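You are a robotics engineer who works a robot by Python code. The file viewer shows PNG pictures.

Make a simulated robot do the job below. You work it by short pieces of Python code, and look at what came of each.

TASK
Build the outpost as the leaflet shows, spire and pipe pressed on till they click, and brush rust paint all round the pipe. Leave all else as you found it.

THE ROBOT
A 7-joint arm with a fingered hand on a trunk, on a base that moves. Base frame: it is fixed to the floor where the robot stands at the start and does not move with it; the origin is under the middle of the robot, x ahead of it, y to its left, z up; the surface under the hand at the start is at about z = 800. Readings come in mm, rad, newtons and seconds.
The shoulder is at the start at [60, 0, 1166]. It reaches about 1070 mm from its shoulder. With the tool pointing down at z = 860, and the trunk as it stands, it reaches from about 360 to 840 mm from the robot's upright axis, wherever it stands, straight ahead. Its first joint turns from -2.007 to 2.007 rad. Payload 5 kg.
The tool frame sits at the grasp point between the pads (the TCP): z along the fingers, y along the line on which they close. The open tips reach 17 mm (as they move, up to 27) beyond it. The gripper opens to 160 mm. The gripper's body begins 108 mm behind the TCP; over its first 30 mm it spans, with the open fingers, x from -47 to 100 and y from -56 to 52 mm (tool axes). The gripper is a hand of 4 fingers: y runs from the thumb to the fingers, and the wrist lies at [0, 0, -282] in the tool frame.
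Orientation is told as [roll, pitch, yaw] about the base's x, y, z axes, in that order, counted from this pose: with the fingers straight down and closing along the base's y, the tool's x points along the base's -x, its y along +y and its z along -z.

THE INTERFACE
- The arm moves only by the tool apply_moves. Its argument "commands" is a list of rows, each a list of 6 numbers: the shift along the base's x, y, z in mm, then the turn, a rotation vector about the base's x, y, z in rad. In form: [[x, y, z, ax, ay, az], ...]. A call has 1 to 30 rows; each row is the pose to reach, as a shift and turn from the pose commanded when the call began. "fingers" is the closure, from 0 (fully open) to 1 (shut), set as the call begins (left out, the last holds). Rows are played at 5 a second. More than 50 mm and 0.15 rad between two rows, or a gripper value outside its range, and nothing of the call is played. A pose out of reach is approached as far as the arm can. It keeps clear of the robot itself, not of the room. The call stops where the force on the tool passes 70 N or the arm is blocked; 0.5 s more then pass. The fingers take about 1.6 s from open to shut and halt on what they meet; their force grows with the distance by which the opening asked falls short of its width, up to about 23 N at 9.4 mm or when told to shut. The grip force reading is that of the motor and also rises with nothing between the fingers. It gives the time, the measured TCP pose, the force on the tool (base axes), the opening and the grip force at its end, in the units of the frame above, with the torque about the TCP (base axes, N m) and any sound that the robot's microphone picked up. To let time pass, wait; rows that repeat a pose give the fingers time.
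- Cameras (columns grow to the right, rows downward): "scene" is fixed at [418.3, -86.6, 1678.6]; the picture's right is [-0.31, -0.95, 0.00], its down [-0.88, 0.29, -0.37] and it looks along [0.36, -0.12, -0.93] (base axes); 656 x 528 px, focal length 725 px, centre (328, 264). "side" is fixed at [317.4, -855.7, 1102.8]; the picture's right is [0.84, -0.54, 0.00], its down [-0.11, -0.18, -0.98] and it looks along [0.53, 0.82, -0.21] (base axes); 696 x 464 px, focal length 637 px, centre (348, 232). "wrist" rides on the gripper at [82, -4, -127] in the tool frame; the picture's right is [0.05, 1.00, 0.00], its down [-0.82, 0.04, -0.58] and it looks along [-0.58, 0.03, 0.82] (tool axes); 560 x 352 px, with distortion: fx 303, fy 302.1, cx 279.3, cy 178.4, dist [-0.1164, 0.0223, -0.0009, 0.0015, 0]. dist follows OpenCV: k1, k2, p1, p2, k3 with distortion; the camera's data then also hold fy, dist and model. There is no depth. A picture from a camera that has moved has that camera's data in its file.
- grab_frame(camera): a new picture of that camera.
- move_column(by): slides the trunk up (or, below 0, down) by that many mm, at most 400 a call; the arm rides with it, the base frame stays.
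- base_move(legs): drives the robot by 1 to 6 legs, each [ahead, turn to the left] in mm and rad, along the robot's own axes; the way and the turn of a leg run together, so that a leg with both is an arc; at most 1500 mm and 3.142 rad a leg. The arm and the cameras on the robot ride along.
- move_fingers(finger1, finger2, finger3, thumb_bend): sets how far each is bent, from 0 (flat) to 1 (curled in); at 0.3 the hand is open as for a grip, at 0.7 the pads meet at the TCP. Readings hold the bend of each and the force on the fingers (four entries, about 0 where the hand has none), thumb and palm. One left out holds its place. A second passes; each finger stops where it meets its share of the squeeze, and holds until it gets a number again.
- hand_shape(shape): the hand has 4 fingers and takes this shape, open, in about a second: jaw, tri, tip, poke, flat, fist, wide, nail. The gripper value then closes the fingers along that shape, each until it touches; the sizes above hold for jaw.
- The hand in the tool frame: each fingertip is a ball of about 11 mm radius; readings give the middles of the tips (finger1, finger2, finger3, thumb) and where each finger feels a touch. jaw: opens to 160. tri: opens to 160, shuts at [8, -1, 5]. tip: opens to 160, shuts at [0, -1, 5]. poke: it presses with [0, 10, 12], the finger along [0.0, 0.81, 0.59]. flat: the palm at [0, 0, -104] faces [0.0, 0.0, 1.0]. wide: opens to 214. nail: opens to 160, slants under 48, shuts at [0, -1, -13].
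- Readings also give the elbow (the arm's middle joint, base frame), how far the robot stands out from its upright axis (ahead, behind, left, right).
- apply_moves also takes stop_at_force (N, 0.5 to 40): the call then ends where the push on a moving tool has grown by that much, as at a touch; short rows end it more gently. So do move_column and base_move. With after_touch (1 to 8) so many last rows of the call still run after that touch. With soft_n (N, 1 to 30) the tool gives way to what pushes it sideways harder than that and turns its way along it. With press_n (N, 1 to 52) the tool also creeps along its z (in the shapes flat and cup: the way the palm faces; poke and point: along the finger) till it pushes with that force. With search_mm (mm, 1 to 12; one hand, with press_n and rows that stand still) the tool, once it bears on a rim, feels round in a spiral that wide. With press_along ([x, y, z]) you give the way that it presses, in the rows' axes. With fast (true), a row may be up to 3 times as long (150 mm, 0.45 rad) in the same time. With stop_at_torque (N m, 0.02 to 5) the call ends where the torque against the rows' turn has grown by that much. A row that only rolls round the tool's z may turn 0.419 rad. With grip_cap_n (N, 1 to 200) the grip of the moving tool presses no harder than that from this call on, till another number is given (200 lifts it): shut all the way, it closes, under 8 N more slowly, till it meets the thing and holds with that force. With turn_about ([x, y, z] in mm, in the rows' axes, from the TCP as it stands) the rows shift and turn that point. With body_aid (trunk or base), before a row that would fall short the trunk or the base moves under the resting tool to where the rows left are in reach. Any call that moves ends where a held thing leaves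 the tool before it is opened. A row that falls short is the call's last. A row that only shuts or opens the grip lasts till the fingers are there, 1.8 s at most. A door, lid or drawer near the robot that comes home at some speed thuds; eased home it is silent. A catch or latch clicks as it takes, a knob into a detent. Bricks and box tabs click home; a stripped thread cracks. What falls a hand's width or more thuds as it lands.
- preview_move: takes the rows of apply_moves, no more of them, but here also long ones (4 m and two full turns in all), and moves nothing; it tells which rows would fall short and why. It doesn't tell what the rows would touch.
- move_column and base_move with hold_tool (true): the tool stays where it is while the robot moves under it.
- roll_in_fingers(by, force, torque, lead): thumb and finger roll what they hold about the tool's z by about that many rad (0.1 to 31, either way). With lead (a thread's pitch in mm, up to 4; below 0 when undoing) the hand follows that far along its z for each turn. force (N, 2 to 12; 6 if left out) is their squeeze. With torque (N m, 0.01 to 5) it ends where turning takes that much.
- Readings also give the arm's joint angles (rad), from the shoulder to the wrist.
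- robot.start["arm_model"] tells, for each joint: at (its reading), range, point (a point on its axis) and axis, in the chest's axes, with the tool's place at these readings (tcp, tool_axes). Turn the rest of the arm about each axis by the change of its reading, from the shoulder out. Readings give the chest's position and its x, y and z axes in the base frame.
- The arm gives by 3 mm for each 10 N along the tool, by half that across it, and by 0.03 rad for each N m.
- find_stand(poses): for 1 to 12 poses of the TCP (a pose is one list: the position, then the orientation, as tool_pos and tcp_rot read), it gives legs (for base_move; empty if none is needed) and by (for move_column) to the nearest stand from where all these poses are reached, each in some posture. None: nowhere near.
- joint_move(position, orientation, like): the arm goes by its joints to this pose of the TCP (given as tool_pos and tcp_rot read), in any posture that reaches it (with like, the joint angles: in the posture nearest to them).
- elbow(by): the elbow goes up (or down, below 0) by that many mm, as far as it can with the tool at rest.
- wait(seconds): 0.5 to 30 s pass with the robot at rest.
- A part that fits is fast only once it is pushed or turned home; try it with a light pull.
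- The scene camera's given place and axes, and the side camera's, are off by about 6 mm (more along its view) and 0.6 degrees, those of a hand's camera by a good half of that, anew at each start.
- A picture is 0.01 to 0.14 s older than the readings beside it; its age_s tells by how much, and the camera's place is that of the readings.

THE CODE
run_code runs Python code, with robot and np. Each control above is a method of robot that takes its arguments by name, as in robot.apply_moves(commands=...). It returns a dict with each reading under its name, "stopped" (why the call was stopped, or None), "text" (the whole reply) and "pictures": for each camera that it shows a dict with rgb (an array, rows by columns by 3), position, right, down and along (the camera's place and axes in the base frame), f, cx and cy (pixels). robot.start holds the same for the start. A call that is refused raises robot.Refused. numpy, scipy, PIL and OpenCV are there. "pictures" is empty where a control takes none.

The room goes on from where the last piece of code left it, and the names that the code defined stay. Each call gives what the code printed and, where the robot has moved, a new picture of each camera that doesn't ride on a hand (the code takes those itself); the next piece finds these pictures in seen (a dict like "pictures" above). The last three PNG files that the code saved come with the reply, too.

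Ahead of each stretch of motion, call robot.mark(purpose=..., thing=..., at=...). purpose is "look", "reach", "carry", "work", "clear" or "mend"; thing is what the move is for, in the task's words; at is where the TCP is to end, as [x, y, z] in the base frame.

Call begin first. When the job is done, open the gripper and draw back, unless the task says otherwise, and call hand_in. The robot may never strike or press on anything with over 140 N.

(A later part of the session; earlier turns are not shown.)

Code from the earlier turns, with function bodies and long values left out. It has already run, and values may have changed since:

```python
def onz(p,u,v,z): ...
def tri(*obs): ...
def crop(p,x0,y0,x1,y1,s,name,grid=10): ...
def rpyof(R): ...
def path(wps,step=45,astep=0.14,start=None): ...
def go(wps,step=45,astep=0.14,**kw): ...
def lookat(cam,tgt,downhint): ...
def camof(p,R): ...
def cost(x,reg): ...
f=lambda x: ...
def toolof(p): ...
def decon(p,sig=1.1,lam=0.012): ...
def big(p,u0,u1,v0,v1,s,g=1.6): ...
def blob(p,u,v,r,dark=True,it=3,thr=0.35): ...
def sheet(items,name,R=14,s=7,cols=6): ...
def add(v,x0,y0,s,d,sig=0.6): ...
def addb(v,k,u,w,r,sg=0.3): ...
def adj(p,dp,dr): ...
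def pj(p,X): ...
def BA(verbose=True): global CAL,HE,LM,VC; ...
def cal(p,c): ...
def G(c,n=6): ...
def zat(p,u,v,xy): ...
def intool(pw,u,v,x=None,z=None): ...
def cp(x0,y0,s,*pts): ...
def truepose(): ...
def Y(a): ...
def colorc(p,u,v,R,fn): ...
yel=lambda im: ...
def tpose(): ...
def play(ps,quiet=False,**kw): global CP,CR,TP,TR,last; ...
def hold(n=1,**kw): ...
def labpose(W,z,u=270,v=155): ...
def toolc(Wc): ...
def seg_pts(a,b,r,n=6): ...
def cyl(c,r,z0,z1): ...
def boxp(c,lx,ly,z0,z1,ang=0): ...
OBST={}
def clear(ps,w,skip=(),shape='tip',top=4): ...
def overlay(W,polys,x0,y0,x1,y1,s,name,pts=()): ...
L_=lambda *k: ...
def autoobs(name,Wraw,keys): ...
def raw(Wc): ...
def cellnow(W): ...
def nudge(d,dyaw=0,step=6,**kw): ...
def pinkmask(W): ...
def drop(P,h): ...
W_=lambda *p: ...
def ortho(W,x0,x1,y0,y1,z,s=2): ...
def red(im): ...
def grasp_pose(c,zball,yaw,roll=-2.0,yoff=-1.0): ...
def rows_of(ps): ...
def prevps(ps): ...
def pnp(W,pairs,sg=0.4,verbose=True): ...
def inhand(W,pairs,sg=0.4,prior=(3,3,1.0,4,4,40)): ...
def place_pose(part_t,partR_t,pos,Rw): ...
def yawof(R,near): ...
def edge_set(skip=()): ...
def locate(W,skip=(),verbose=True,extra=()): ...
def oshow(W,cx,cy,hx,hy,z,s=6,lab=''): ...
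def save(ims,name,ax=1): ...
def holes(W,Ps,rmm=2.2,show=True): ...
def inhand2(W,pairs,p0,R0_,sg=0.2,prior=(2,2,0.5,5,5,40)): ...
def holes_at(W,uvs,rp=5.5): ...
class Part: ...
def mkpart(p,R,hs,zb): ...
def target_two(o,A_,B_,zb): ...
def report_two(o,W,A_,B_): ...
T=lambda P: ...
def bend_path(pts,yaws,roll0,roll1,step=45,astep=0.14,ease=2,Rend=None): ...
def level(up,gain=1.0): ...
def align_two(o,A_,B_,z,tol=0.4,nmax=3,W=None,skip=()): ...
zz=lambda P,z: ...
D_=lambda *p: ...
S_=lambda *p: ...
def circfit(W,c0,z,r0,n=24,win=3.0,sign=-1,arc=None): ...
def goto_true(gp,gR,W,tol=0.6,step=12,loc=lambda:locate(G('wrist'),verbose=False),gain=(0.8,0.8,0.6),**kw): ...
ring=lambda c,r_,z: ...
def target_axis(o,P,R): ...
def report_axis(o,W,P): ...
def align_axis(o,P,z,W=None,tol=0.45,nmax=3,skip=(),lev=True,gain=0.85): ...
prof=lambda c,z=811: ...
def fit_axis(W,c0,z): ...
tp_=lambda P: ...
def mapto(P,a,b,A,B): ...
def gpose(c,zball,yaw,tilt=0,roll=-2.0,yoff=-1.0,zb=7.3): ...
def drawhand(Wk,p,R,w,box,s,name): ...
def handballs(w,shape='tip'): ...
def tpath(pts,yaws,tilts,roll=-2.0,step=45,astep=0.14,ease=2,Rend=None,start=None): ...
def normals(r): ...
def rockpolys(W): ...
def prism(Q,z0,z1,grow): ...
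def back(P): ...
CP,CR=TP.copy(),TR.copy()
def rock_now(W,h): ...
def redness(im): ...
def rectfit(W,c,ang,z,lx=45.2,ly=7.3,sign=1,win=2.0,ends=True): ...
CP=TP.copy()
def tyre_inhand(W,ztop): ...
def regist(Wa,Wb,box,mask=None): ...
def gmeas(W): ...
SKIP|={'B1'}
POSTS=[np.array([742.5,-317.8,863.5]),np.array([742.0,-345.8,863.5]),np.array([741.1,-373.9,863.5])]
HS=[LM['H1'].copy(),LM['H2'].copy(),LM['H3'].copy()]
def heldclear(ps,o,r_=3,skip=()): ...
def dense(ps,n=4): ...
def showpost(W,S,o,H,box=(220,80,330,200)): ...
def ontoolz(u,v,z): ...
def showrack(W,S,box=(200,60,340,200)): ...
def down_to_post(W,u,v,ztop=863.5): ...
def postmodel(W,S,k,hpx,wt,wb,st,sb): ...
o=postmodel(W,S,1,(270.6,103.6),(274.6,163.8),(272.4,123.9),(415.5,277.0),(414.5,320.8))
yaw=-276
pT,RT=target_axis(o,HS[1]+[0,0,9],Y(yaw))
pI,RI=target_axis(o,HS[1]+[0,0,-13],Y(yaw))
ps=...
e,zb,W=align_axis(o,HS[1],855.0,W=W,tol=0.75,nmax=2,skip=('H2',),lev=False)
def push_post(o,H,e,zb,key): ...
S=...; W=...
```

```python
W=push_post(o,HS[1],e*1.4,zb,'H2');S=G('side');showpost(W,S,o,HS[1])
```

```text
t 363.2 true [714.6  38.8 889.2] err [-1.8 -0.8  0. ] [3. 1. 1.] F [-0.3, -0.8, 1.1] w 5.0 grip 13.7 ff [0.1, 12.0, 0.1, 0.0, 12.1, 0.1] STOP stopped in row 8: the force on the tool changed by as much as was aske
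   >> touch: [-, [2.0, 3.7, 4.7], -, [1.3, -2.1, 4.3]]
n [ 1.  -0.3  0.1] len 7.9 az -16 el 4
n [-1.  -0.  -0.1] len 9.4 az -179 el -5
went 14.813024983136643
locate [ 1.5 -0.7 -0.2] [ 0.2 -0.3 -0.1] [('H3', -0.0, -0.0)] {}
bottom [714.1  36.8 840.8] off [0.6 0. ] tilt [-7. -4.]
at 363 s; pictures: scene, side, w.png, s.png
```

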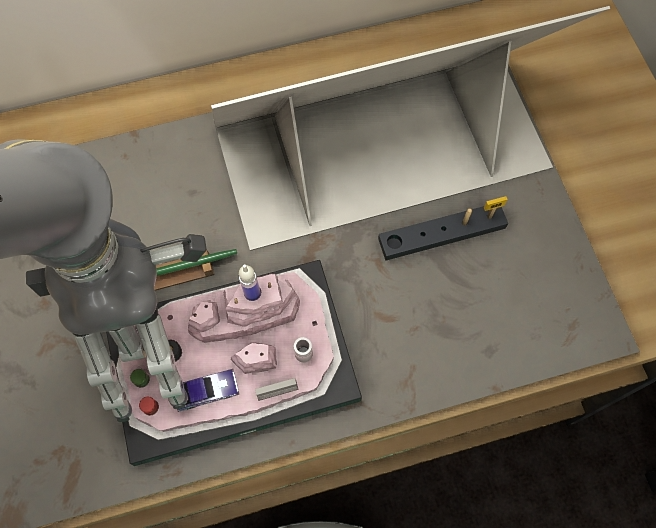

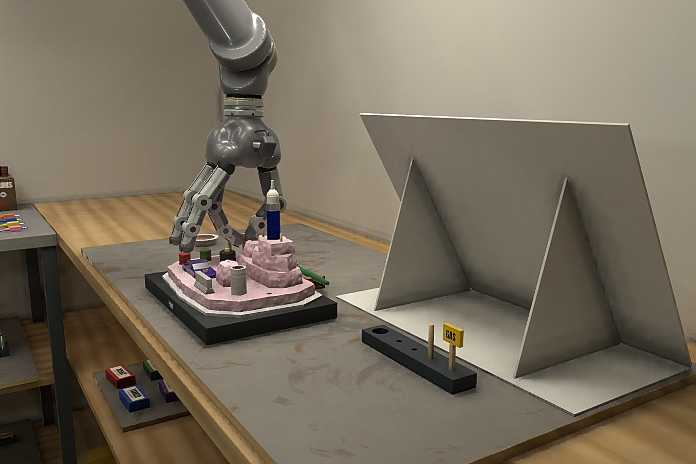

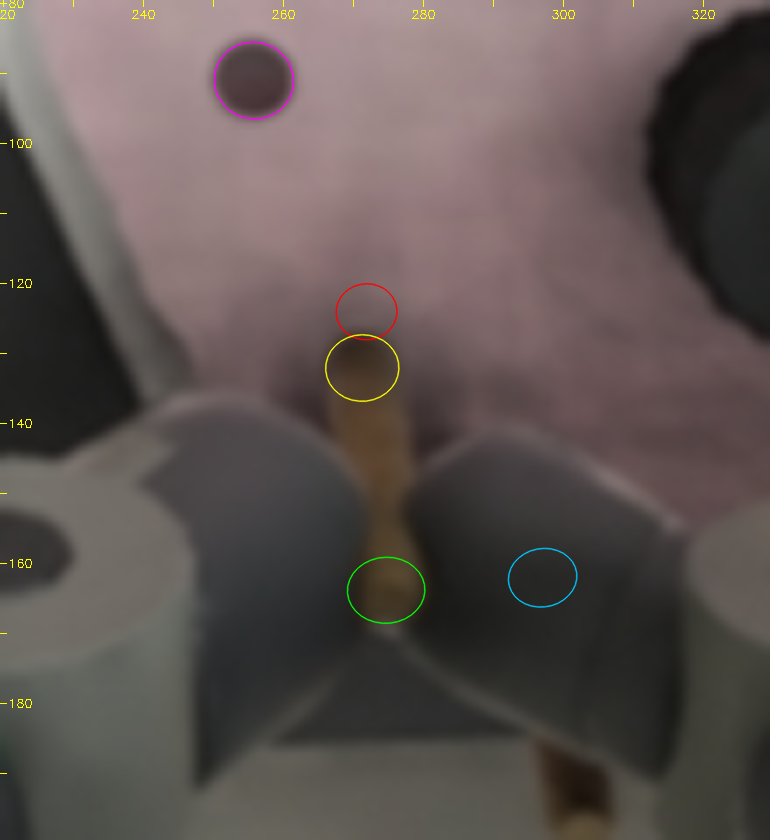

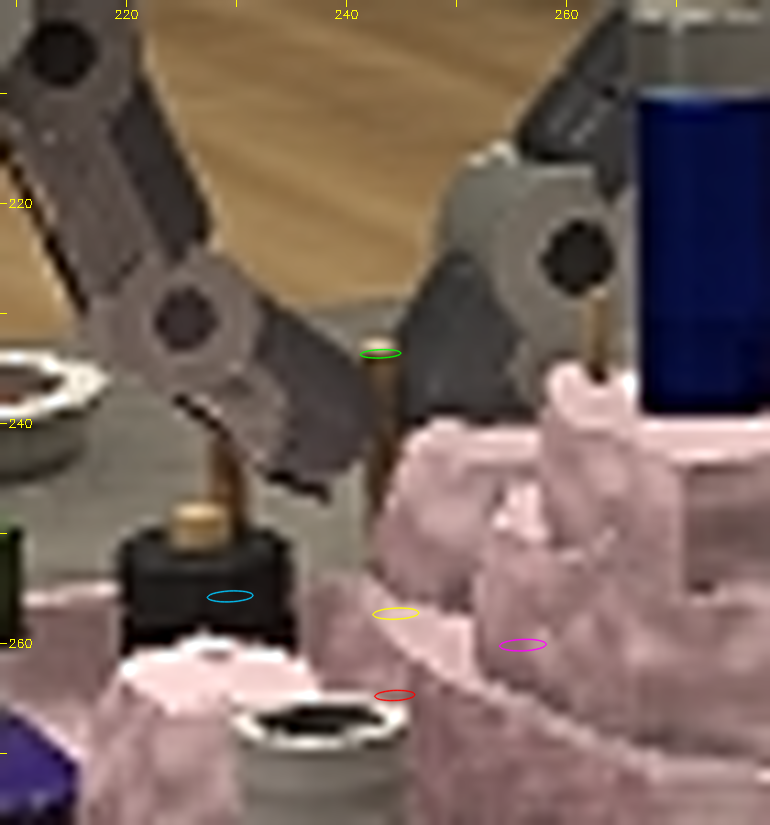

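```python
robot.mark(purpose='clear',thing='post',at=[float(v) for v in TP+[0,0,30]])
OBST['p2']=cyl(HS[1],3,852.7,891);SKIP.add('H2')
r=hold(1,fingers=0.87)
gp,gR=gpose(POSTS[2],856,-270,0,roll=-2.5,yoff=2.3);hp=gp+[0,0,32]
clear([(gp,gR)],20);clear([(gp,gR)],4,skip=('post3',))
ps0=path([(CP+[0,0,30],CR)],step=15)
ps=tpath([(718,28,958),(724,-10,1008),(728,-100,1030),(724,-215,1020),(730,-330,962),hp+[-1,4,20],hp+[1,1,0]],[-276,-275,-273,-271,-270,-270,-270,-270],[0]*8,roll=-2.5,Rend=gR,step=42,start=ps0[-1])
clear(ps0,20);clear(dense(ps0+ps)[4:],20);print(len(ps))
r=play(ps0,quiet=True)
robot.mark(purpose='reach',thing='post',at=[float(v) for v in gp])
r=play(ps)
W=G('wrist');S=G('side')
showrack(W,S,(200,40,340,200));crop(S,180,200,280,290,7,'s2.png')
```

```text
t 364.8 true [714.6  38.8 888.9] err [-1.7 -0.8 -0.3] [4. 2. 1.] F [-0.4, -0.8, 0.2] w 19.4 grip 0.0 ff [0.0, 0.0, 0.0, 0.0, 0.0, 0.0] 
   >> mean force: [-0.21, -0.01, 0.54]
clearance [('post3', 4.9), ('sign', 14.5), ('rack', 21.7), ('stand', 35.1)]
clearance [('sign', 10.8), ('rack', 20.4), ('stand', 35.1), ('foam', 168.3)]
clearance [('p1', 6.3), ('p2', 8.0), ('red', 21.6), ('peg', 22.3)]
clearance [('post3', 19.5), ('sign', 20.2), ('stand', 20.8), ('p1', 23.1)]
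15
t 369.2 true [ 743.3 -374.1  892.1] err [-1.4 -1.2 -3.1] [ 1.  3. -1.] F [0.0, 0.0, -0.3] w 19.5 grip 0.1 ff [0.1, 0.1, 0.0, 0.0, 0.1, 0.0]
at 369 s; pictures: scene, side, w.png, s.png, s2.png
```

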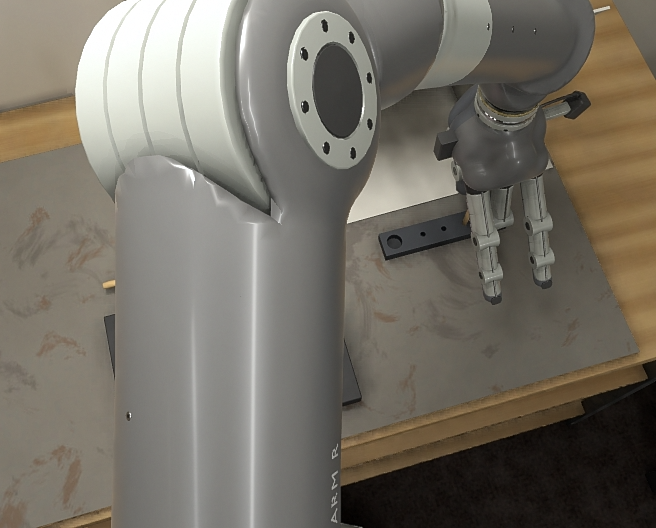

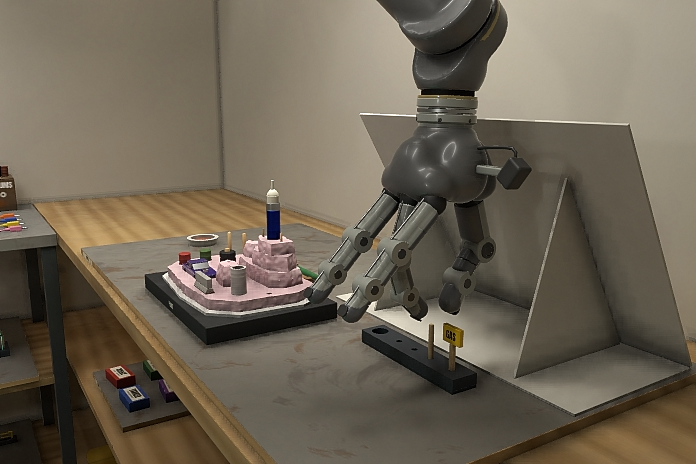

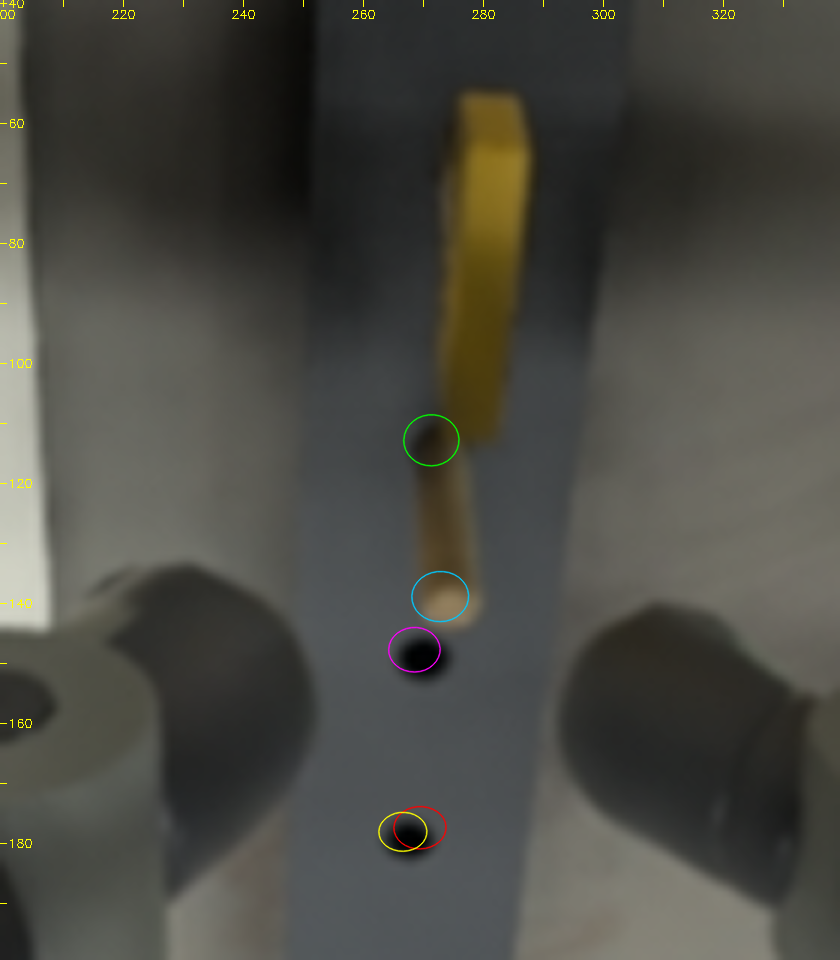

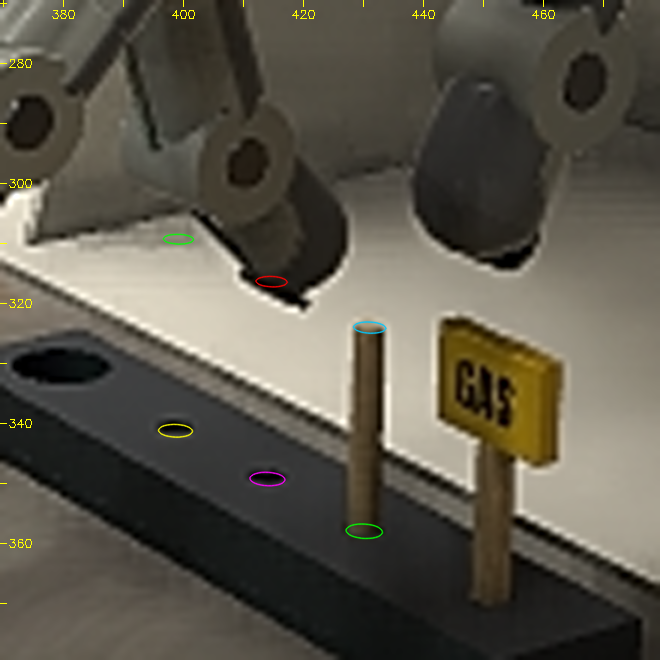

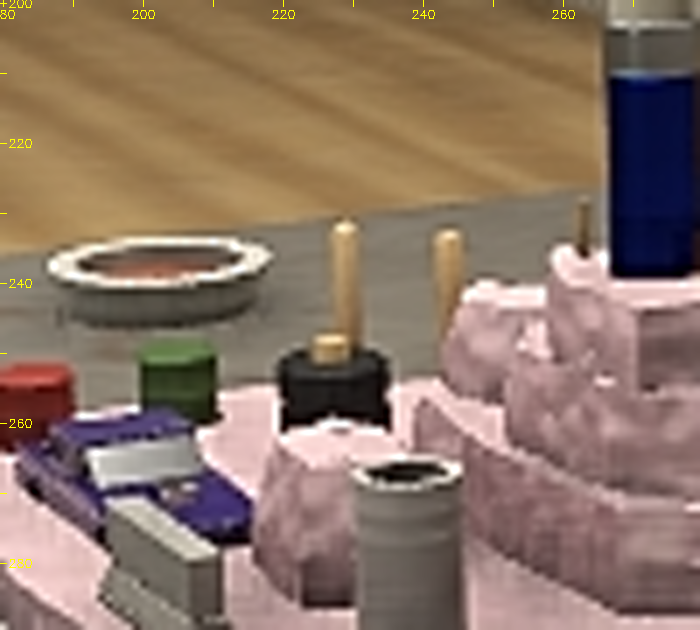

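```python
Wsign=W;Ssign=S
W,c=down_to_post(W,274.4,140.7)
p,R=toolc(W);off=R.T@(np.array([c[0],c[1],856.5])-p)
if abs(off[0]-0.5)<1.5 and abs(off[1]-2.3)<1.6:
    r=hold(1,fingers=1.0,grip_cap_n=14);normals(r);print(r['fingertips'])
    ff=r['finger forces']
    if ff[1]>8 and ff[4]>8:
        robot.mark(purpose='carry',thing='post',at=[float(HS[2][0]),float(HS[2][1]),889.0])
        p0=CP.copy();r=go([(p0+[0,0,14],CR),(p0+[-3,2,42],CR)],step=10);normals(r);print(r['fingertips'])
W=G('wrist');S=G('side')
crop(W,220,90,330,200,7,'w.png');crop(S,395,260,475,360,9,'s.png')
```

```text
post [ 740.1 -372.7  863.5] shift [ -0.6   1.9 -28.5]
t 370.1 true [ 744.9 -372.1  863.7] err [ 0.7 -1.1 -3. ] [ 0.  0. -3.] F [0.7, -0.2, -0.5] w 19.5 grip 0.1 ff [0.0, 0.1, 0.0, 0.2, 0.0, 0.0] 
post in tool (model) [0.6 4.5 7.4]
at 370 s; pictures: scene, side, w.png, s.png
```

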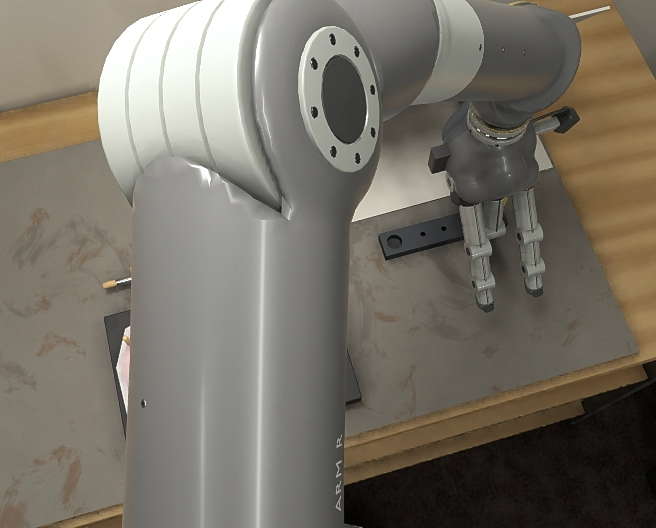

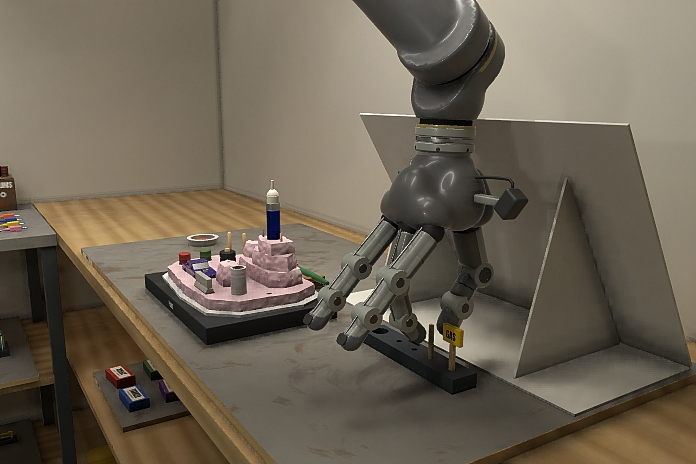

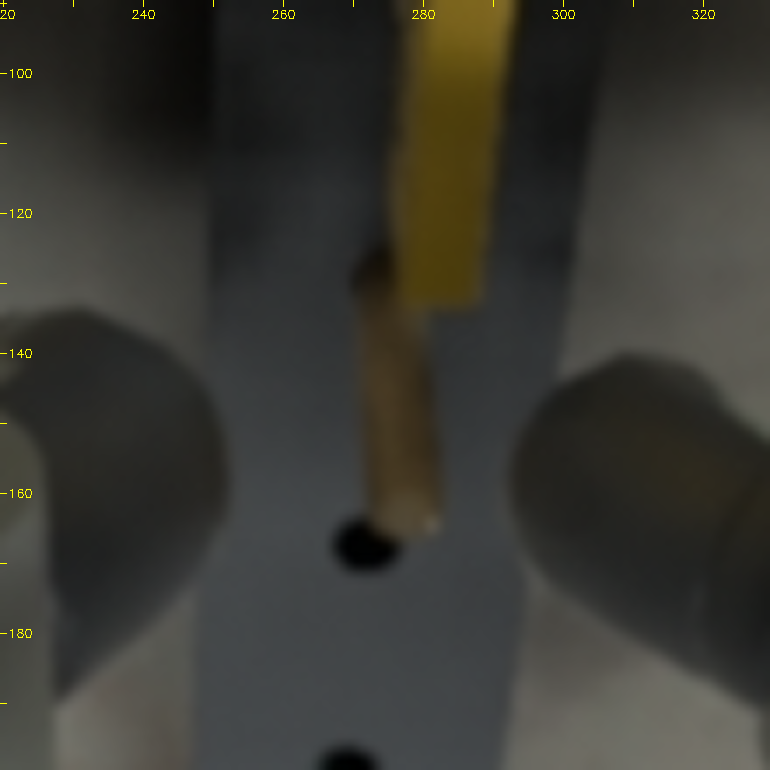

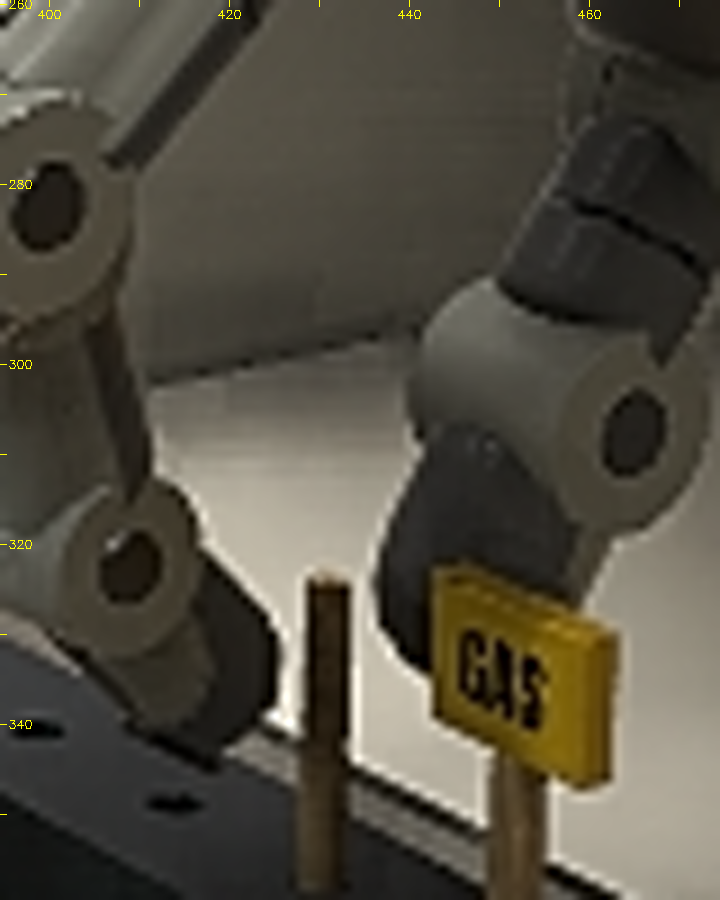

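```python
r=nudge([-0.4,-1.8,0],quiet=True)
r=hold(1,fingers=1.0,grip_cap_n=14);normals(r);print(r['fingertips'])
ff=r['finger forces']
if ff[1]>8 and ff[4]>8:
    robot.mark(purpose='carry',thing='post',at=[float(HS[2][0]),float(HS[2][1]),889.0])
    p0=CP.copy();r=go([(p0+[0,0,14],CR),(p0+[-3,2,42],CR)],step=10);normals(r);print(r['fingertips'])
W=G('wrist');S=G('side')
crop(W,220,90,330,200,7,'w.png');crop(S,395,260,475,360,9,'s.png')
```

```text
t 372.1 true [ 743.8 -373.4  866. ] err [ 0.  -0.6 -0.7] [ 0.  1. -2.] F [-0.7, 0.1, 0.1] w 1.7 grip 13.6 ff [0.0, 12.7, 0.1, 0.1, 11.9, 0.0] 
   >> mean force: [-0.33, 0.05, 0.36]
   >> touch: [-, [-0.3, 1.9, 6.2], -, [1.2, -3.9, 4.0]]
n [ 1.   0.1 -0.1] len 8.0 az 3 el -5
n [-1.  -0.1  0.1] len 10.3 az -176 el 4
[[29.7, 114.2, -6.2], [0.1, 9.9, 5.8], [-29.9, 114.0, -6.5], [0.4, -14.2, 4.3]]
t 373.8 true [ 740.6 -371.6  906.9] err [-0.1 -0.8 -1.8] [-1.  1. -2.] F [-0.1, 0.1, -0.2] w 1.7 grip 14.2 ff [0.0, 12.3, 0.0, 0.1, 12.2, 0.1] 
   >> touch: [-, [0.4, 2.3, 6.3], -, [1.1, -3.5, 4.1]]
n [ 1.  -0.  -0.1] len 7.6 az -2 el -6
n [-1.  -0.1  0.1] len 10.7 az -176 el 4
[[30.0, 95.1, 4.9], [0.1, 9.9, 5.8], [-29.4, 96.3, 5.0], [0.4, -14.2, 4.3]]
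at 374 s; pictures: scene, side, w.png, s.png
```

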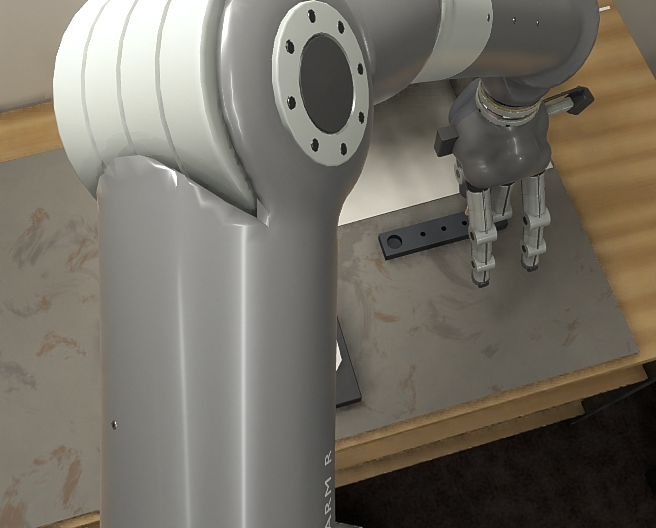

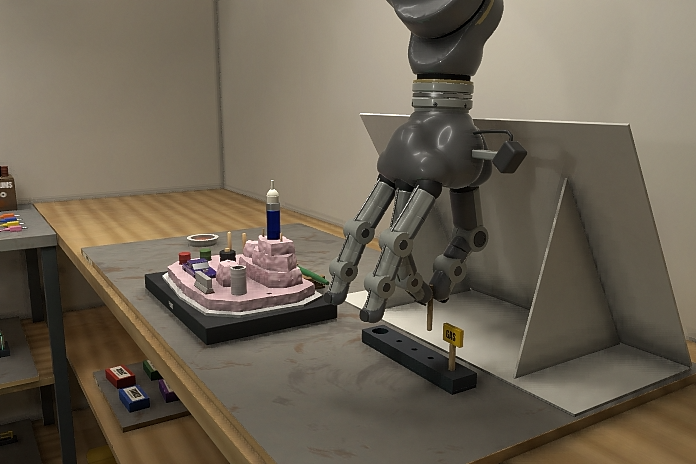

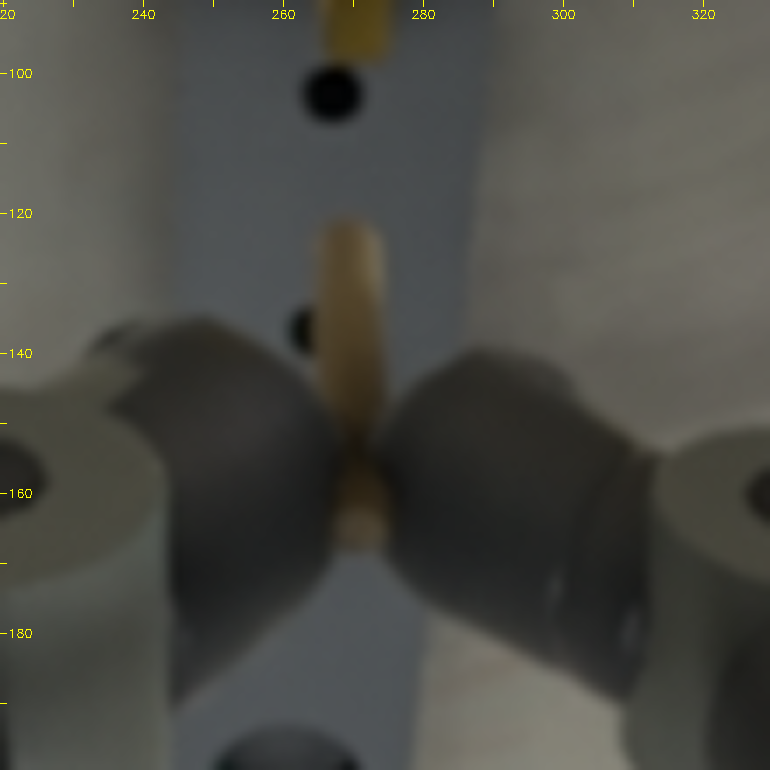

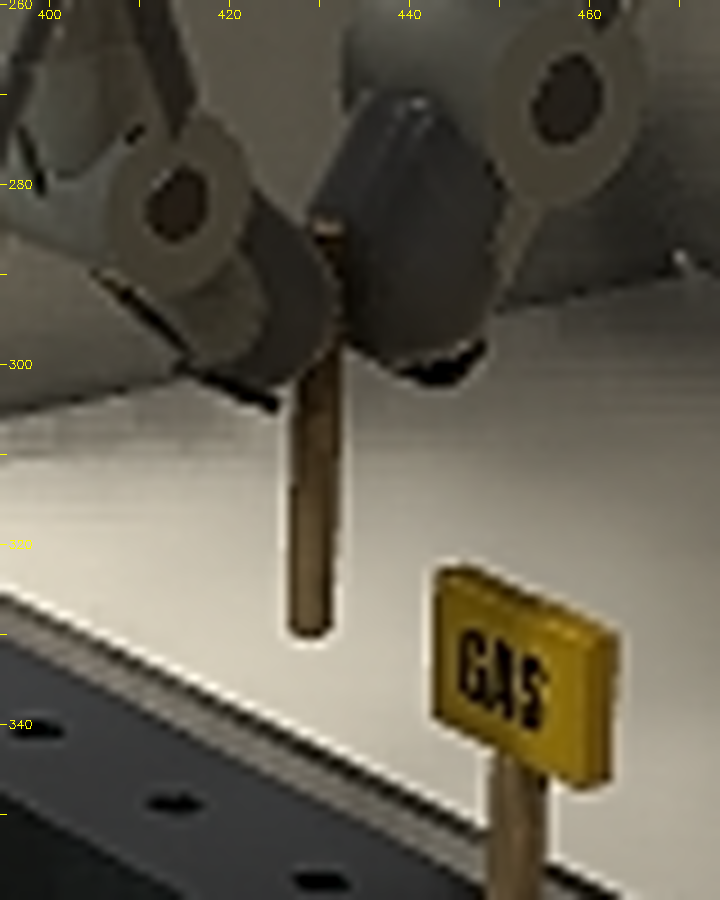

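```python
o=postmodel(W,S,2,(267,103),(271.0,163.8),(269.3,124.2),(430.7,284.7),(428.8,329.6))
OBST.pop('post3',None)
for yaw in (-280,-270,-262,-255):
    pT,RT=target_axis(o,HS[2]+[0,0,9],Y(yaw));pI,RI=target_axis(o,HS[2]+[0,0,-13],Y(yaw))
    print(yaw,pT,np.degrees(rpyof(RT)));clear([(pT,RT),(pI,RI)],2);clear([(pI,RI)],20)
```

```text
pnp [-0.2 -0.6 -0.3] [[0.1, -0.1]]
[ 739.9 -373.1  906.6] [0. 0.] [ 740.  -371.7  856.9] [0.1 0.1] 49.79892694428641
[ 0.8  0.5 -0. ] [-0.7 -1.9 49.7]
[0.6 0.5 0.3] [-0.9 -1.8 50. ]
-280 [722.5  11.1 911.8] [ 2.6  1.7 80. ]
clearance [('red', 4.5), ('car', 9.0), ('tower', 10.2), ('p2', 10.3)]
clearance [('red', 4.5), ('peg', 7.3), ('car', 9.0), ('tower', 10.2)]
-270 [722.4  11.2 911.8] [ 2.6  1.7 90. ]
clearance [('red', 5.9), ('car', 8.8), ('p2', 12.3), ('peg', 14.0)]
clearance [('red', 5.9), ('peg', 8.0), ('car', 8.8), ('rockS', 12.6)]
-262 [722.3  11.2 911.8] [ 2.6  1.7 98. ]
clearance [('rockS', 12.3), ('car', 12.5), ('red', 12.6), ('slab1', 12.6)]
clearance [('peg', 9.3), ('rockS', 9.8), ('slab1', 11.8), ('car', 12.5)]
-255 [722.3  11.3 911.8] [  2.6   1.7 105. ]
clearance [('rockL', 4.1), ('car', 7.5), ('rockS', 10.4), ('slab1', 11.4)]
clearance [('rockL', 4.1), ('rockS', 7.1), ('car', 7.5), ('slab1', 9.8)]
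at 374 s; pictures: none, as the robot has not moved
```

```python
yaw=-264
pT,RT=target_axis(o,HS[2]+[0,0,9],Y(yaw));pI,RI=target_axis(o,HS[2]+[0,0,-13],Y(yaw));clear([(pT,RT),(pI,RI)],2,top=6)
ps=tpath([(731,-338,968),(724,-235,1028),(729,-105,1040),(726,-22,1015),(pT[0]+1,pT[1]-3,pT[2]+42),pT+[0,0,1]],[-270,-270,-270,-269,-267,yaw,yaw],[0]*7,roll=-2.5,Rend=RT,step=40)
clear(dense(ps),2);heldclear(dense(ps),o)
if prevps(ps):
    r=play(ps);normals(r)
    W=locate(G('wrist'));S=G('side');report_axis(o,W,HS[2]);showpost(W,S,o,HS[2])
```

```text
clearance [('red', 10.3), ('car', 11.1), ('rockS', 12.9), ('slab1', 13.0), ('p2', 13.5), ('peg', 14.5)]
clearance [('p2', 18.4), ('rockS', 20.9), ('stand', 23.7), ('slab1', 29.6)]
held [('foam', 7.5), ('slab1', 18.7), ('tower', 20.9), ('p2', 21.4)]
every row is in reach
t 377.2 true [723.   11.2 912.4] err [ 0.6 -0.1 -0.4] [-3. -1.  4.] F [-1.0, -0.7, 0.1] w 1.4 grip 14.1 ff [0.0, 12.0, 0.0, 0.1, 12.0, 0.0] 
   >> touch: [-, [0.3, 1.9, 5.2], -, [1.1, -3.9, 4.2]]
n [1.  0.1 0. ] len 8.0 az 5 el 2
n [-1.  -0.2  0.1] len 10.3 az -170 el 3
locate [0. 0. 0.] [0. 0. 0.] [] {}
bottom [722.6  10.4 862.4] off [-0.7  0.2] tilt [-1.  3.]
at 377 s; pictures: scene, side, w.png, s.png
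```

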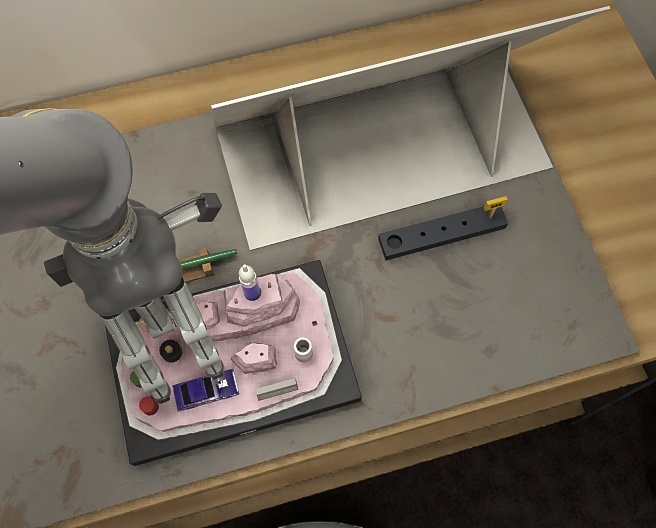

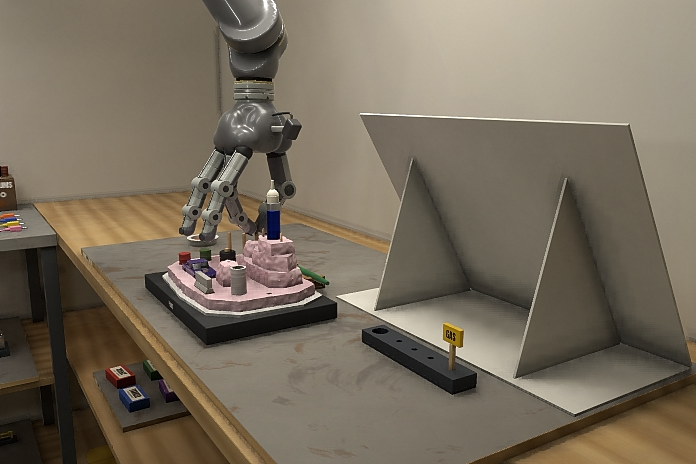

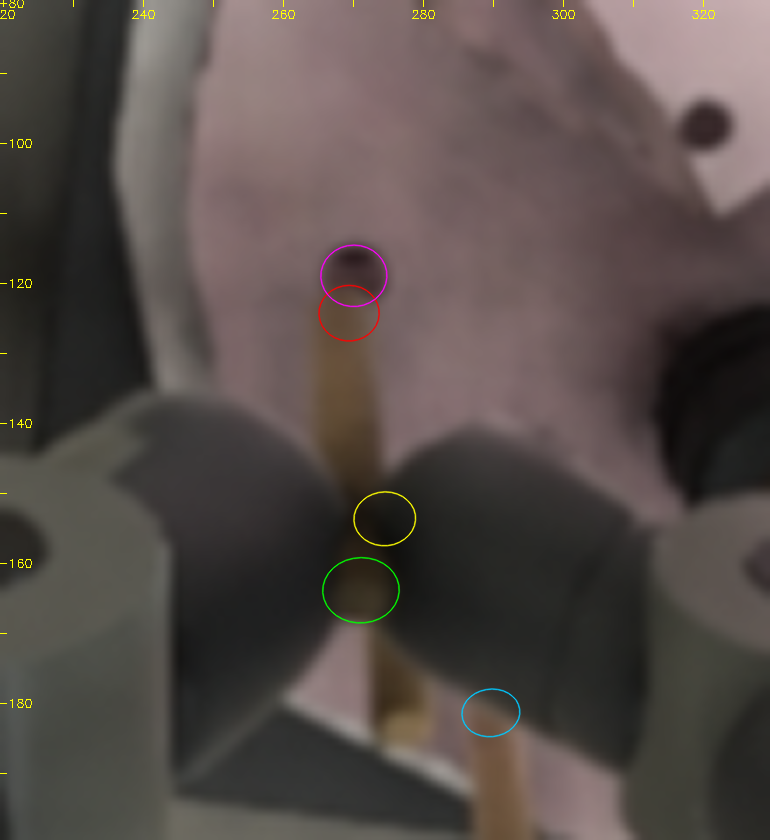

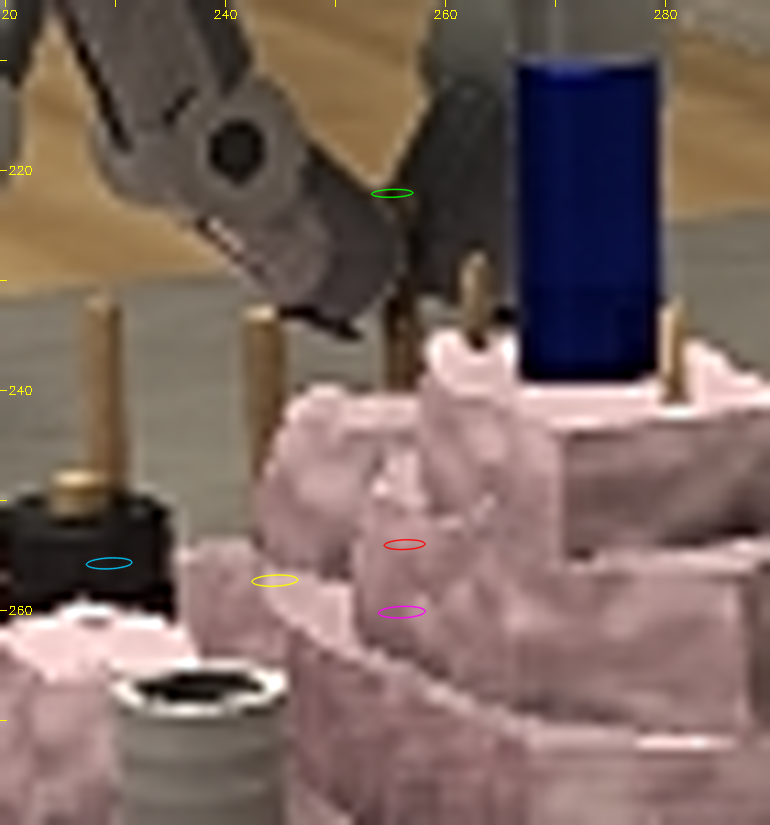

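```python
o.bot=ontoolz(268.5,124.2,o.bot[2])
Wp=pnp(W,[(HS[2],(269.9,118.6))]);RH=onz(Wp,*holes_at(Wp,[(320.4,97.5)],4.5)[0],892.5);print(RH)
def locRH():
    W=G('wrist');uv=holes_at(W,[tuple(pj(W,RH)[0])],4.8)[0];return pnp(W,[(RH,uv)])
e,zb,up=report_axis(o,Wp,HS[2])
r=go([(CP+np.array([*(e*0.7),855.0-zb]),CR)],step=6,quiet=True)
W=locRH();e,zb,up=report_axis(o,W,HS[2]);S=G('side');showpost(W,S,o,HS[2])
```

```text
pnp [-0.1  0.1  0.1] [[0.0, 0.0]]
[701.2 -21.1 892.5]
bottom [723.1  10.6 862.4] off [-1.1 -0. ] tilt [-11.   1.]
pnp [ 0.1 -0.9 -0.5] [[0.0, -0.1]]
bottom [721.8  10.3 853.7] off [0.1 0.3] tilt [-10.   0.]
at 378 s; pictures: scene, side, w.png, s.png
```

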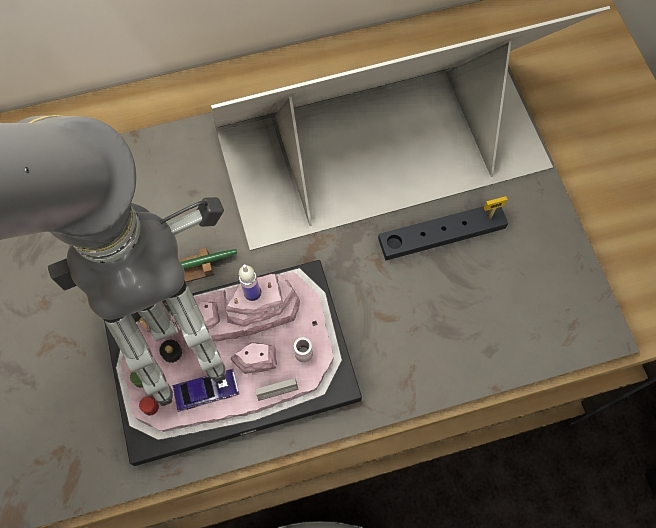

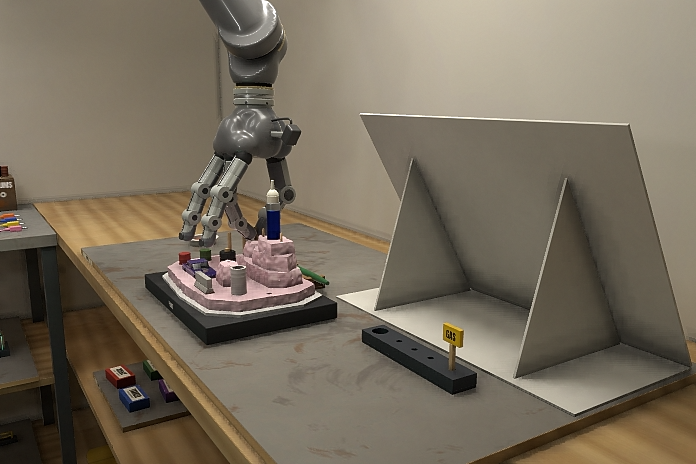

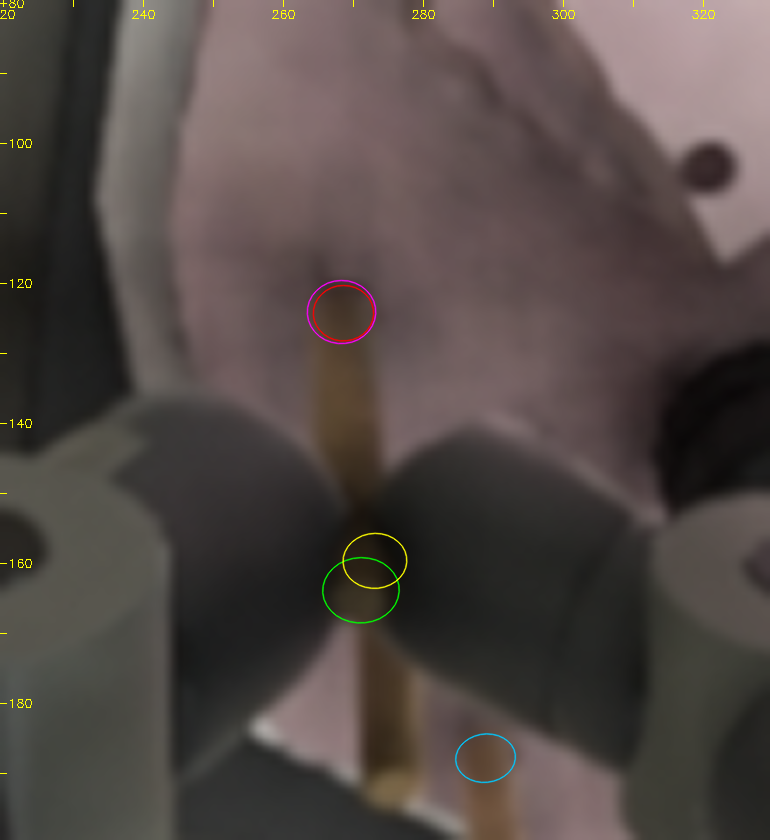

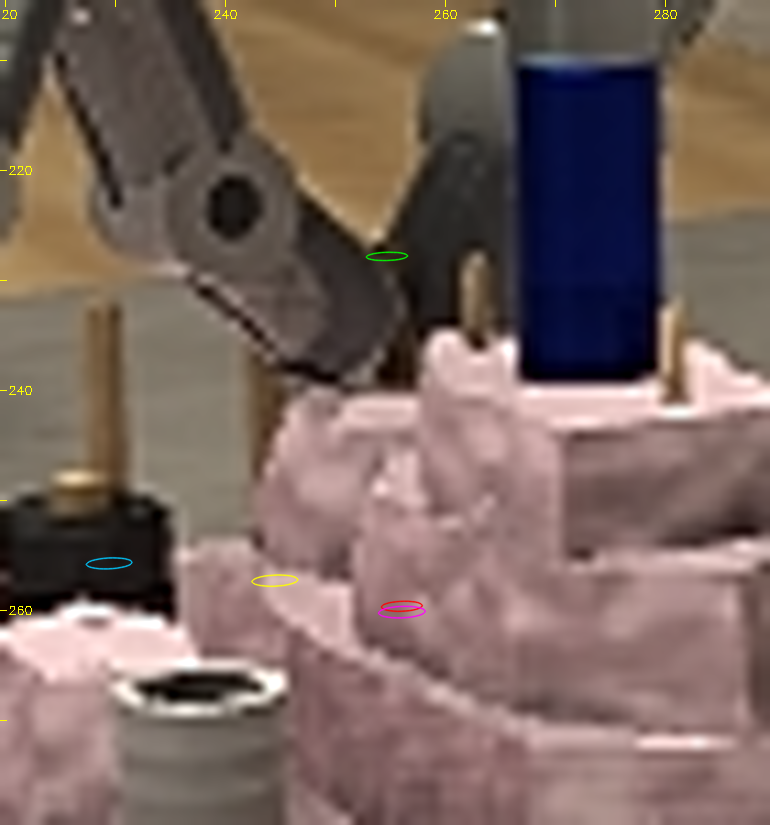

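```python
z0=TP[2];p0=CP.copy();d=zb-841.0
r=go([(p0+[0,0.1,-d-4],CR)],step=2.5,stop_at_force=4);normals(r);print('went',z0-TP[2])
W=locRH();e,zb,up=report_axis(o,W,HS[2]);S=G('side');showpost(W,S,o,HS[2])
```

```text
t 379.9 true [721.6  10.5 890.3] err [ 0.  -0.8 -0. ] [-2. -2.  3.] F [-0.4, 0.8, 1.2] w 1.9 grip 13.2 ff [0.1, 13.6, 0.1, 0.1, 13.4, 0.0] STOP stopped in row 7: the force on the tool changed by as much as was aske
   >> touch: [-, [-0.1, 2.4, 5.8], -, [0.9, -4.3, 3.7]]
n [ 1.   0.1 -0. ] len 7.5 az 8 el -3
n [-1.  -0.1  0. ] len 8.7 az -174 el 0
went 13.885203884204202
pnp [ 0.1 -0.1 -0.1] [[-0.0, -0.0]]
bottom [721.9   9.7 840.2] off [0.1 0.9] tilt [-12.   0.]
at 380 s; pictures: scene, side, w.png, s.png
```

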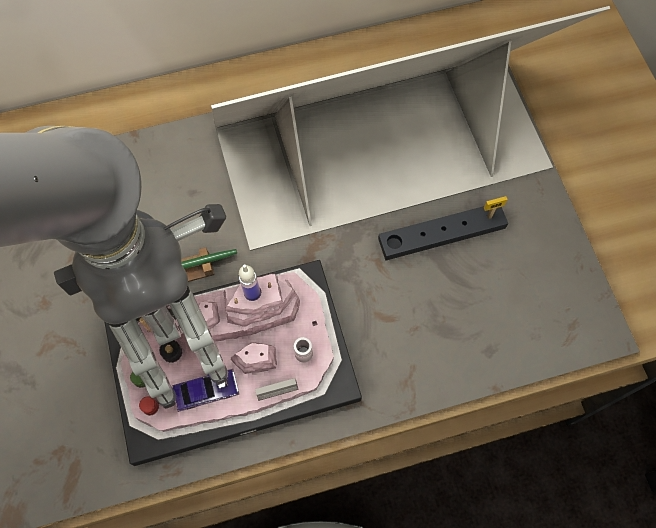

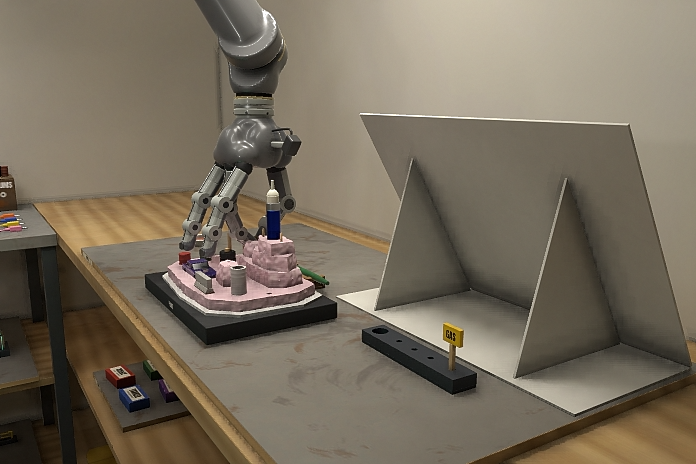

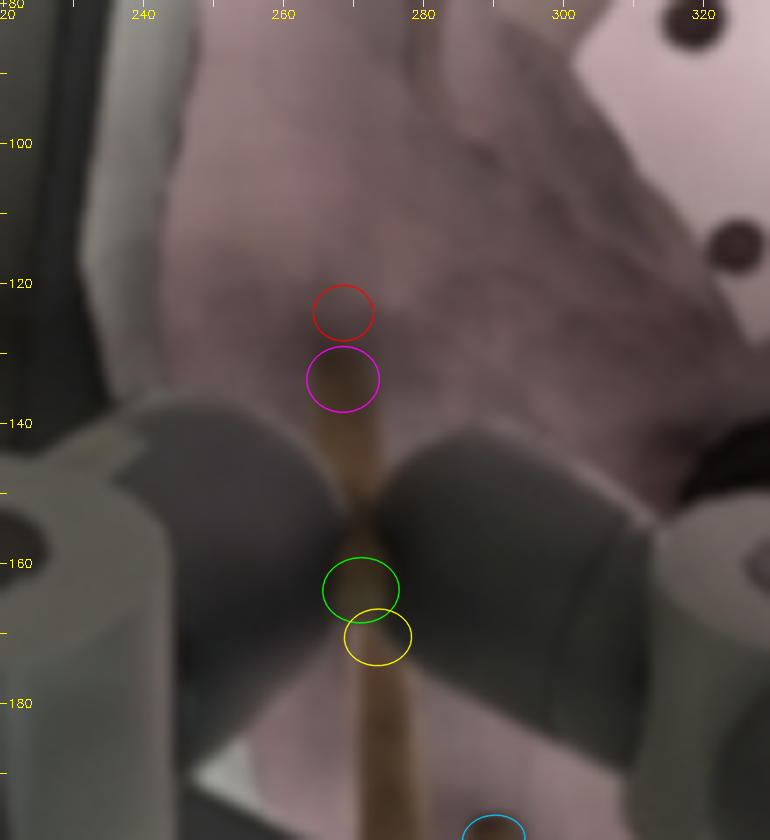

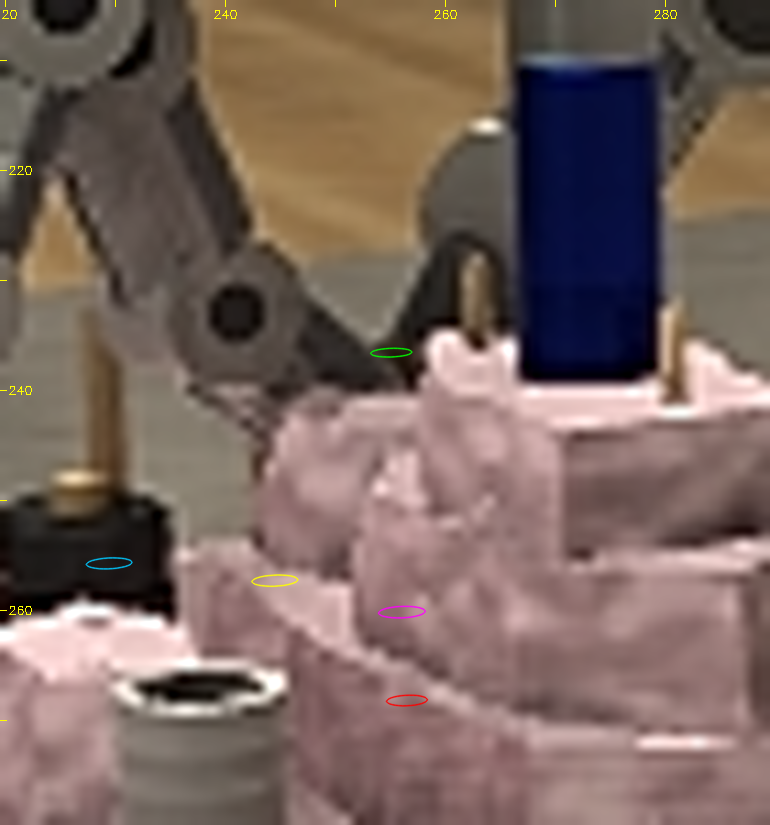

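```python
Ws=pnp(Wsign,[([*POSTS[1][:2],825.3],holes_at(Wsign,[(269.8,149)])[0]),([*POSTS[0][:2],825.3],holes_at(Wsign,[(267.5,179.5)])[0])])
for uv in [(276.7,64.3),(287.8,64.5),(282.7,113),(273.6,113)]: print(onz(Ws,*uv,872))
crop(Ssign,435,312,475,378,14,'s.png');crop(Wsign,255,45,305,125,11,'w.png')
OBST['p3']=cyl(HS[2],3,852.7,891);SKIP.add('H3')
SG=np.array([739.5,-407.5,872]);Q=LM['Q'];print(Q)
gp,gR=gpose(SG,863,-271.5,0,roll=-2.5,yoff=1.5);clear([(gp,gR)],20);
for yaw in (-271.5,):
    pI,RI=gpose(Q,889.5,yaw,0,roll=-2.5,yoff=1.5);clear([(pI,RI)],2,top=6);clear([(pI,RI)],20,top=6)
```

```text
pnp [ 1.  -0.8 -0.6] [[-0.3, -0.1], [0.1, -0.1]]
[ 742.6 -420.8  872. ]
[ 737.2 -420.9  872. ]
[ 738.1 -395.3  872. ]
[ 742.9 -395.2  872. ]
[ 663.4 -149.5  852.7]
clearance [('sign', 6.4), ('stand', 25.1), ('rack', 28.1), ('foam', 199.9)]
clearance [('slab2', 0.7), ('pipe', 9.6), ('slab1', 12.9), ('slab3', 14.9), ('barrier', 21.1), ('tower', 23.4)]
clearance [('slab2', 1.0), ('pipe', 5.8), ('slab1', 12.9), ('slab3', 16.1), ('barrier', 21.1), ('tower', 23.4)]
at 380 s; pictures: s.png, w.png
```

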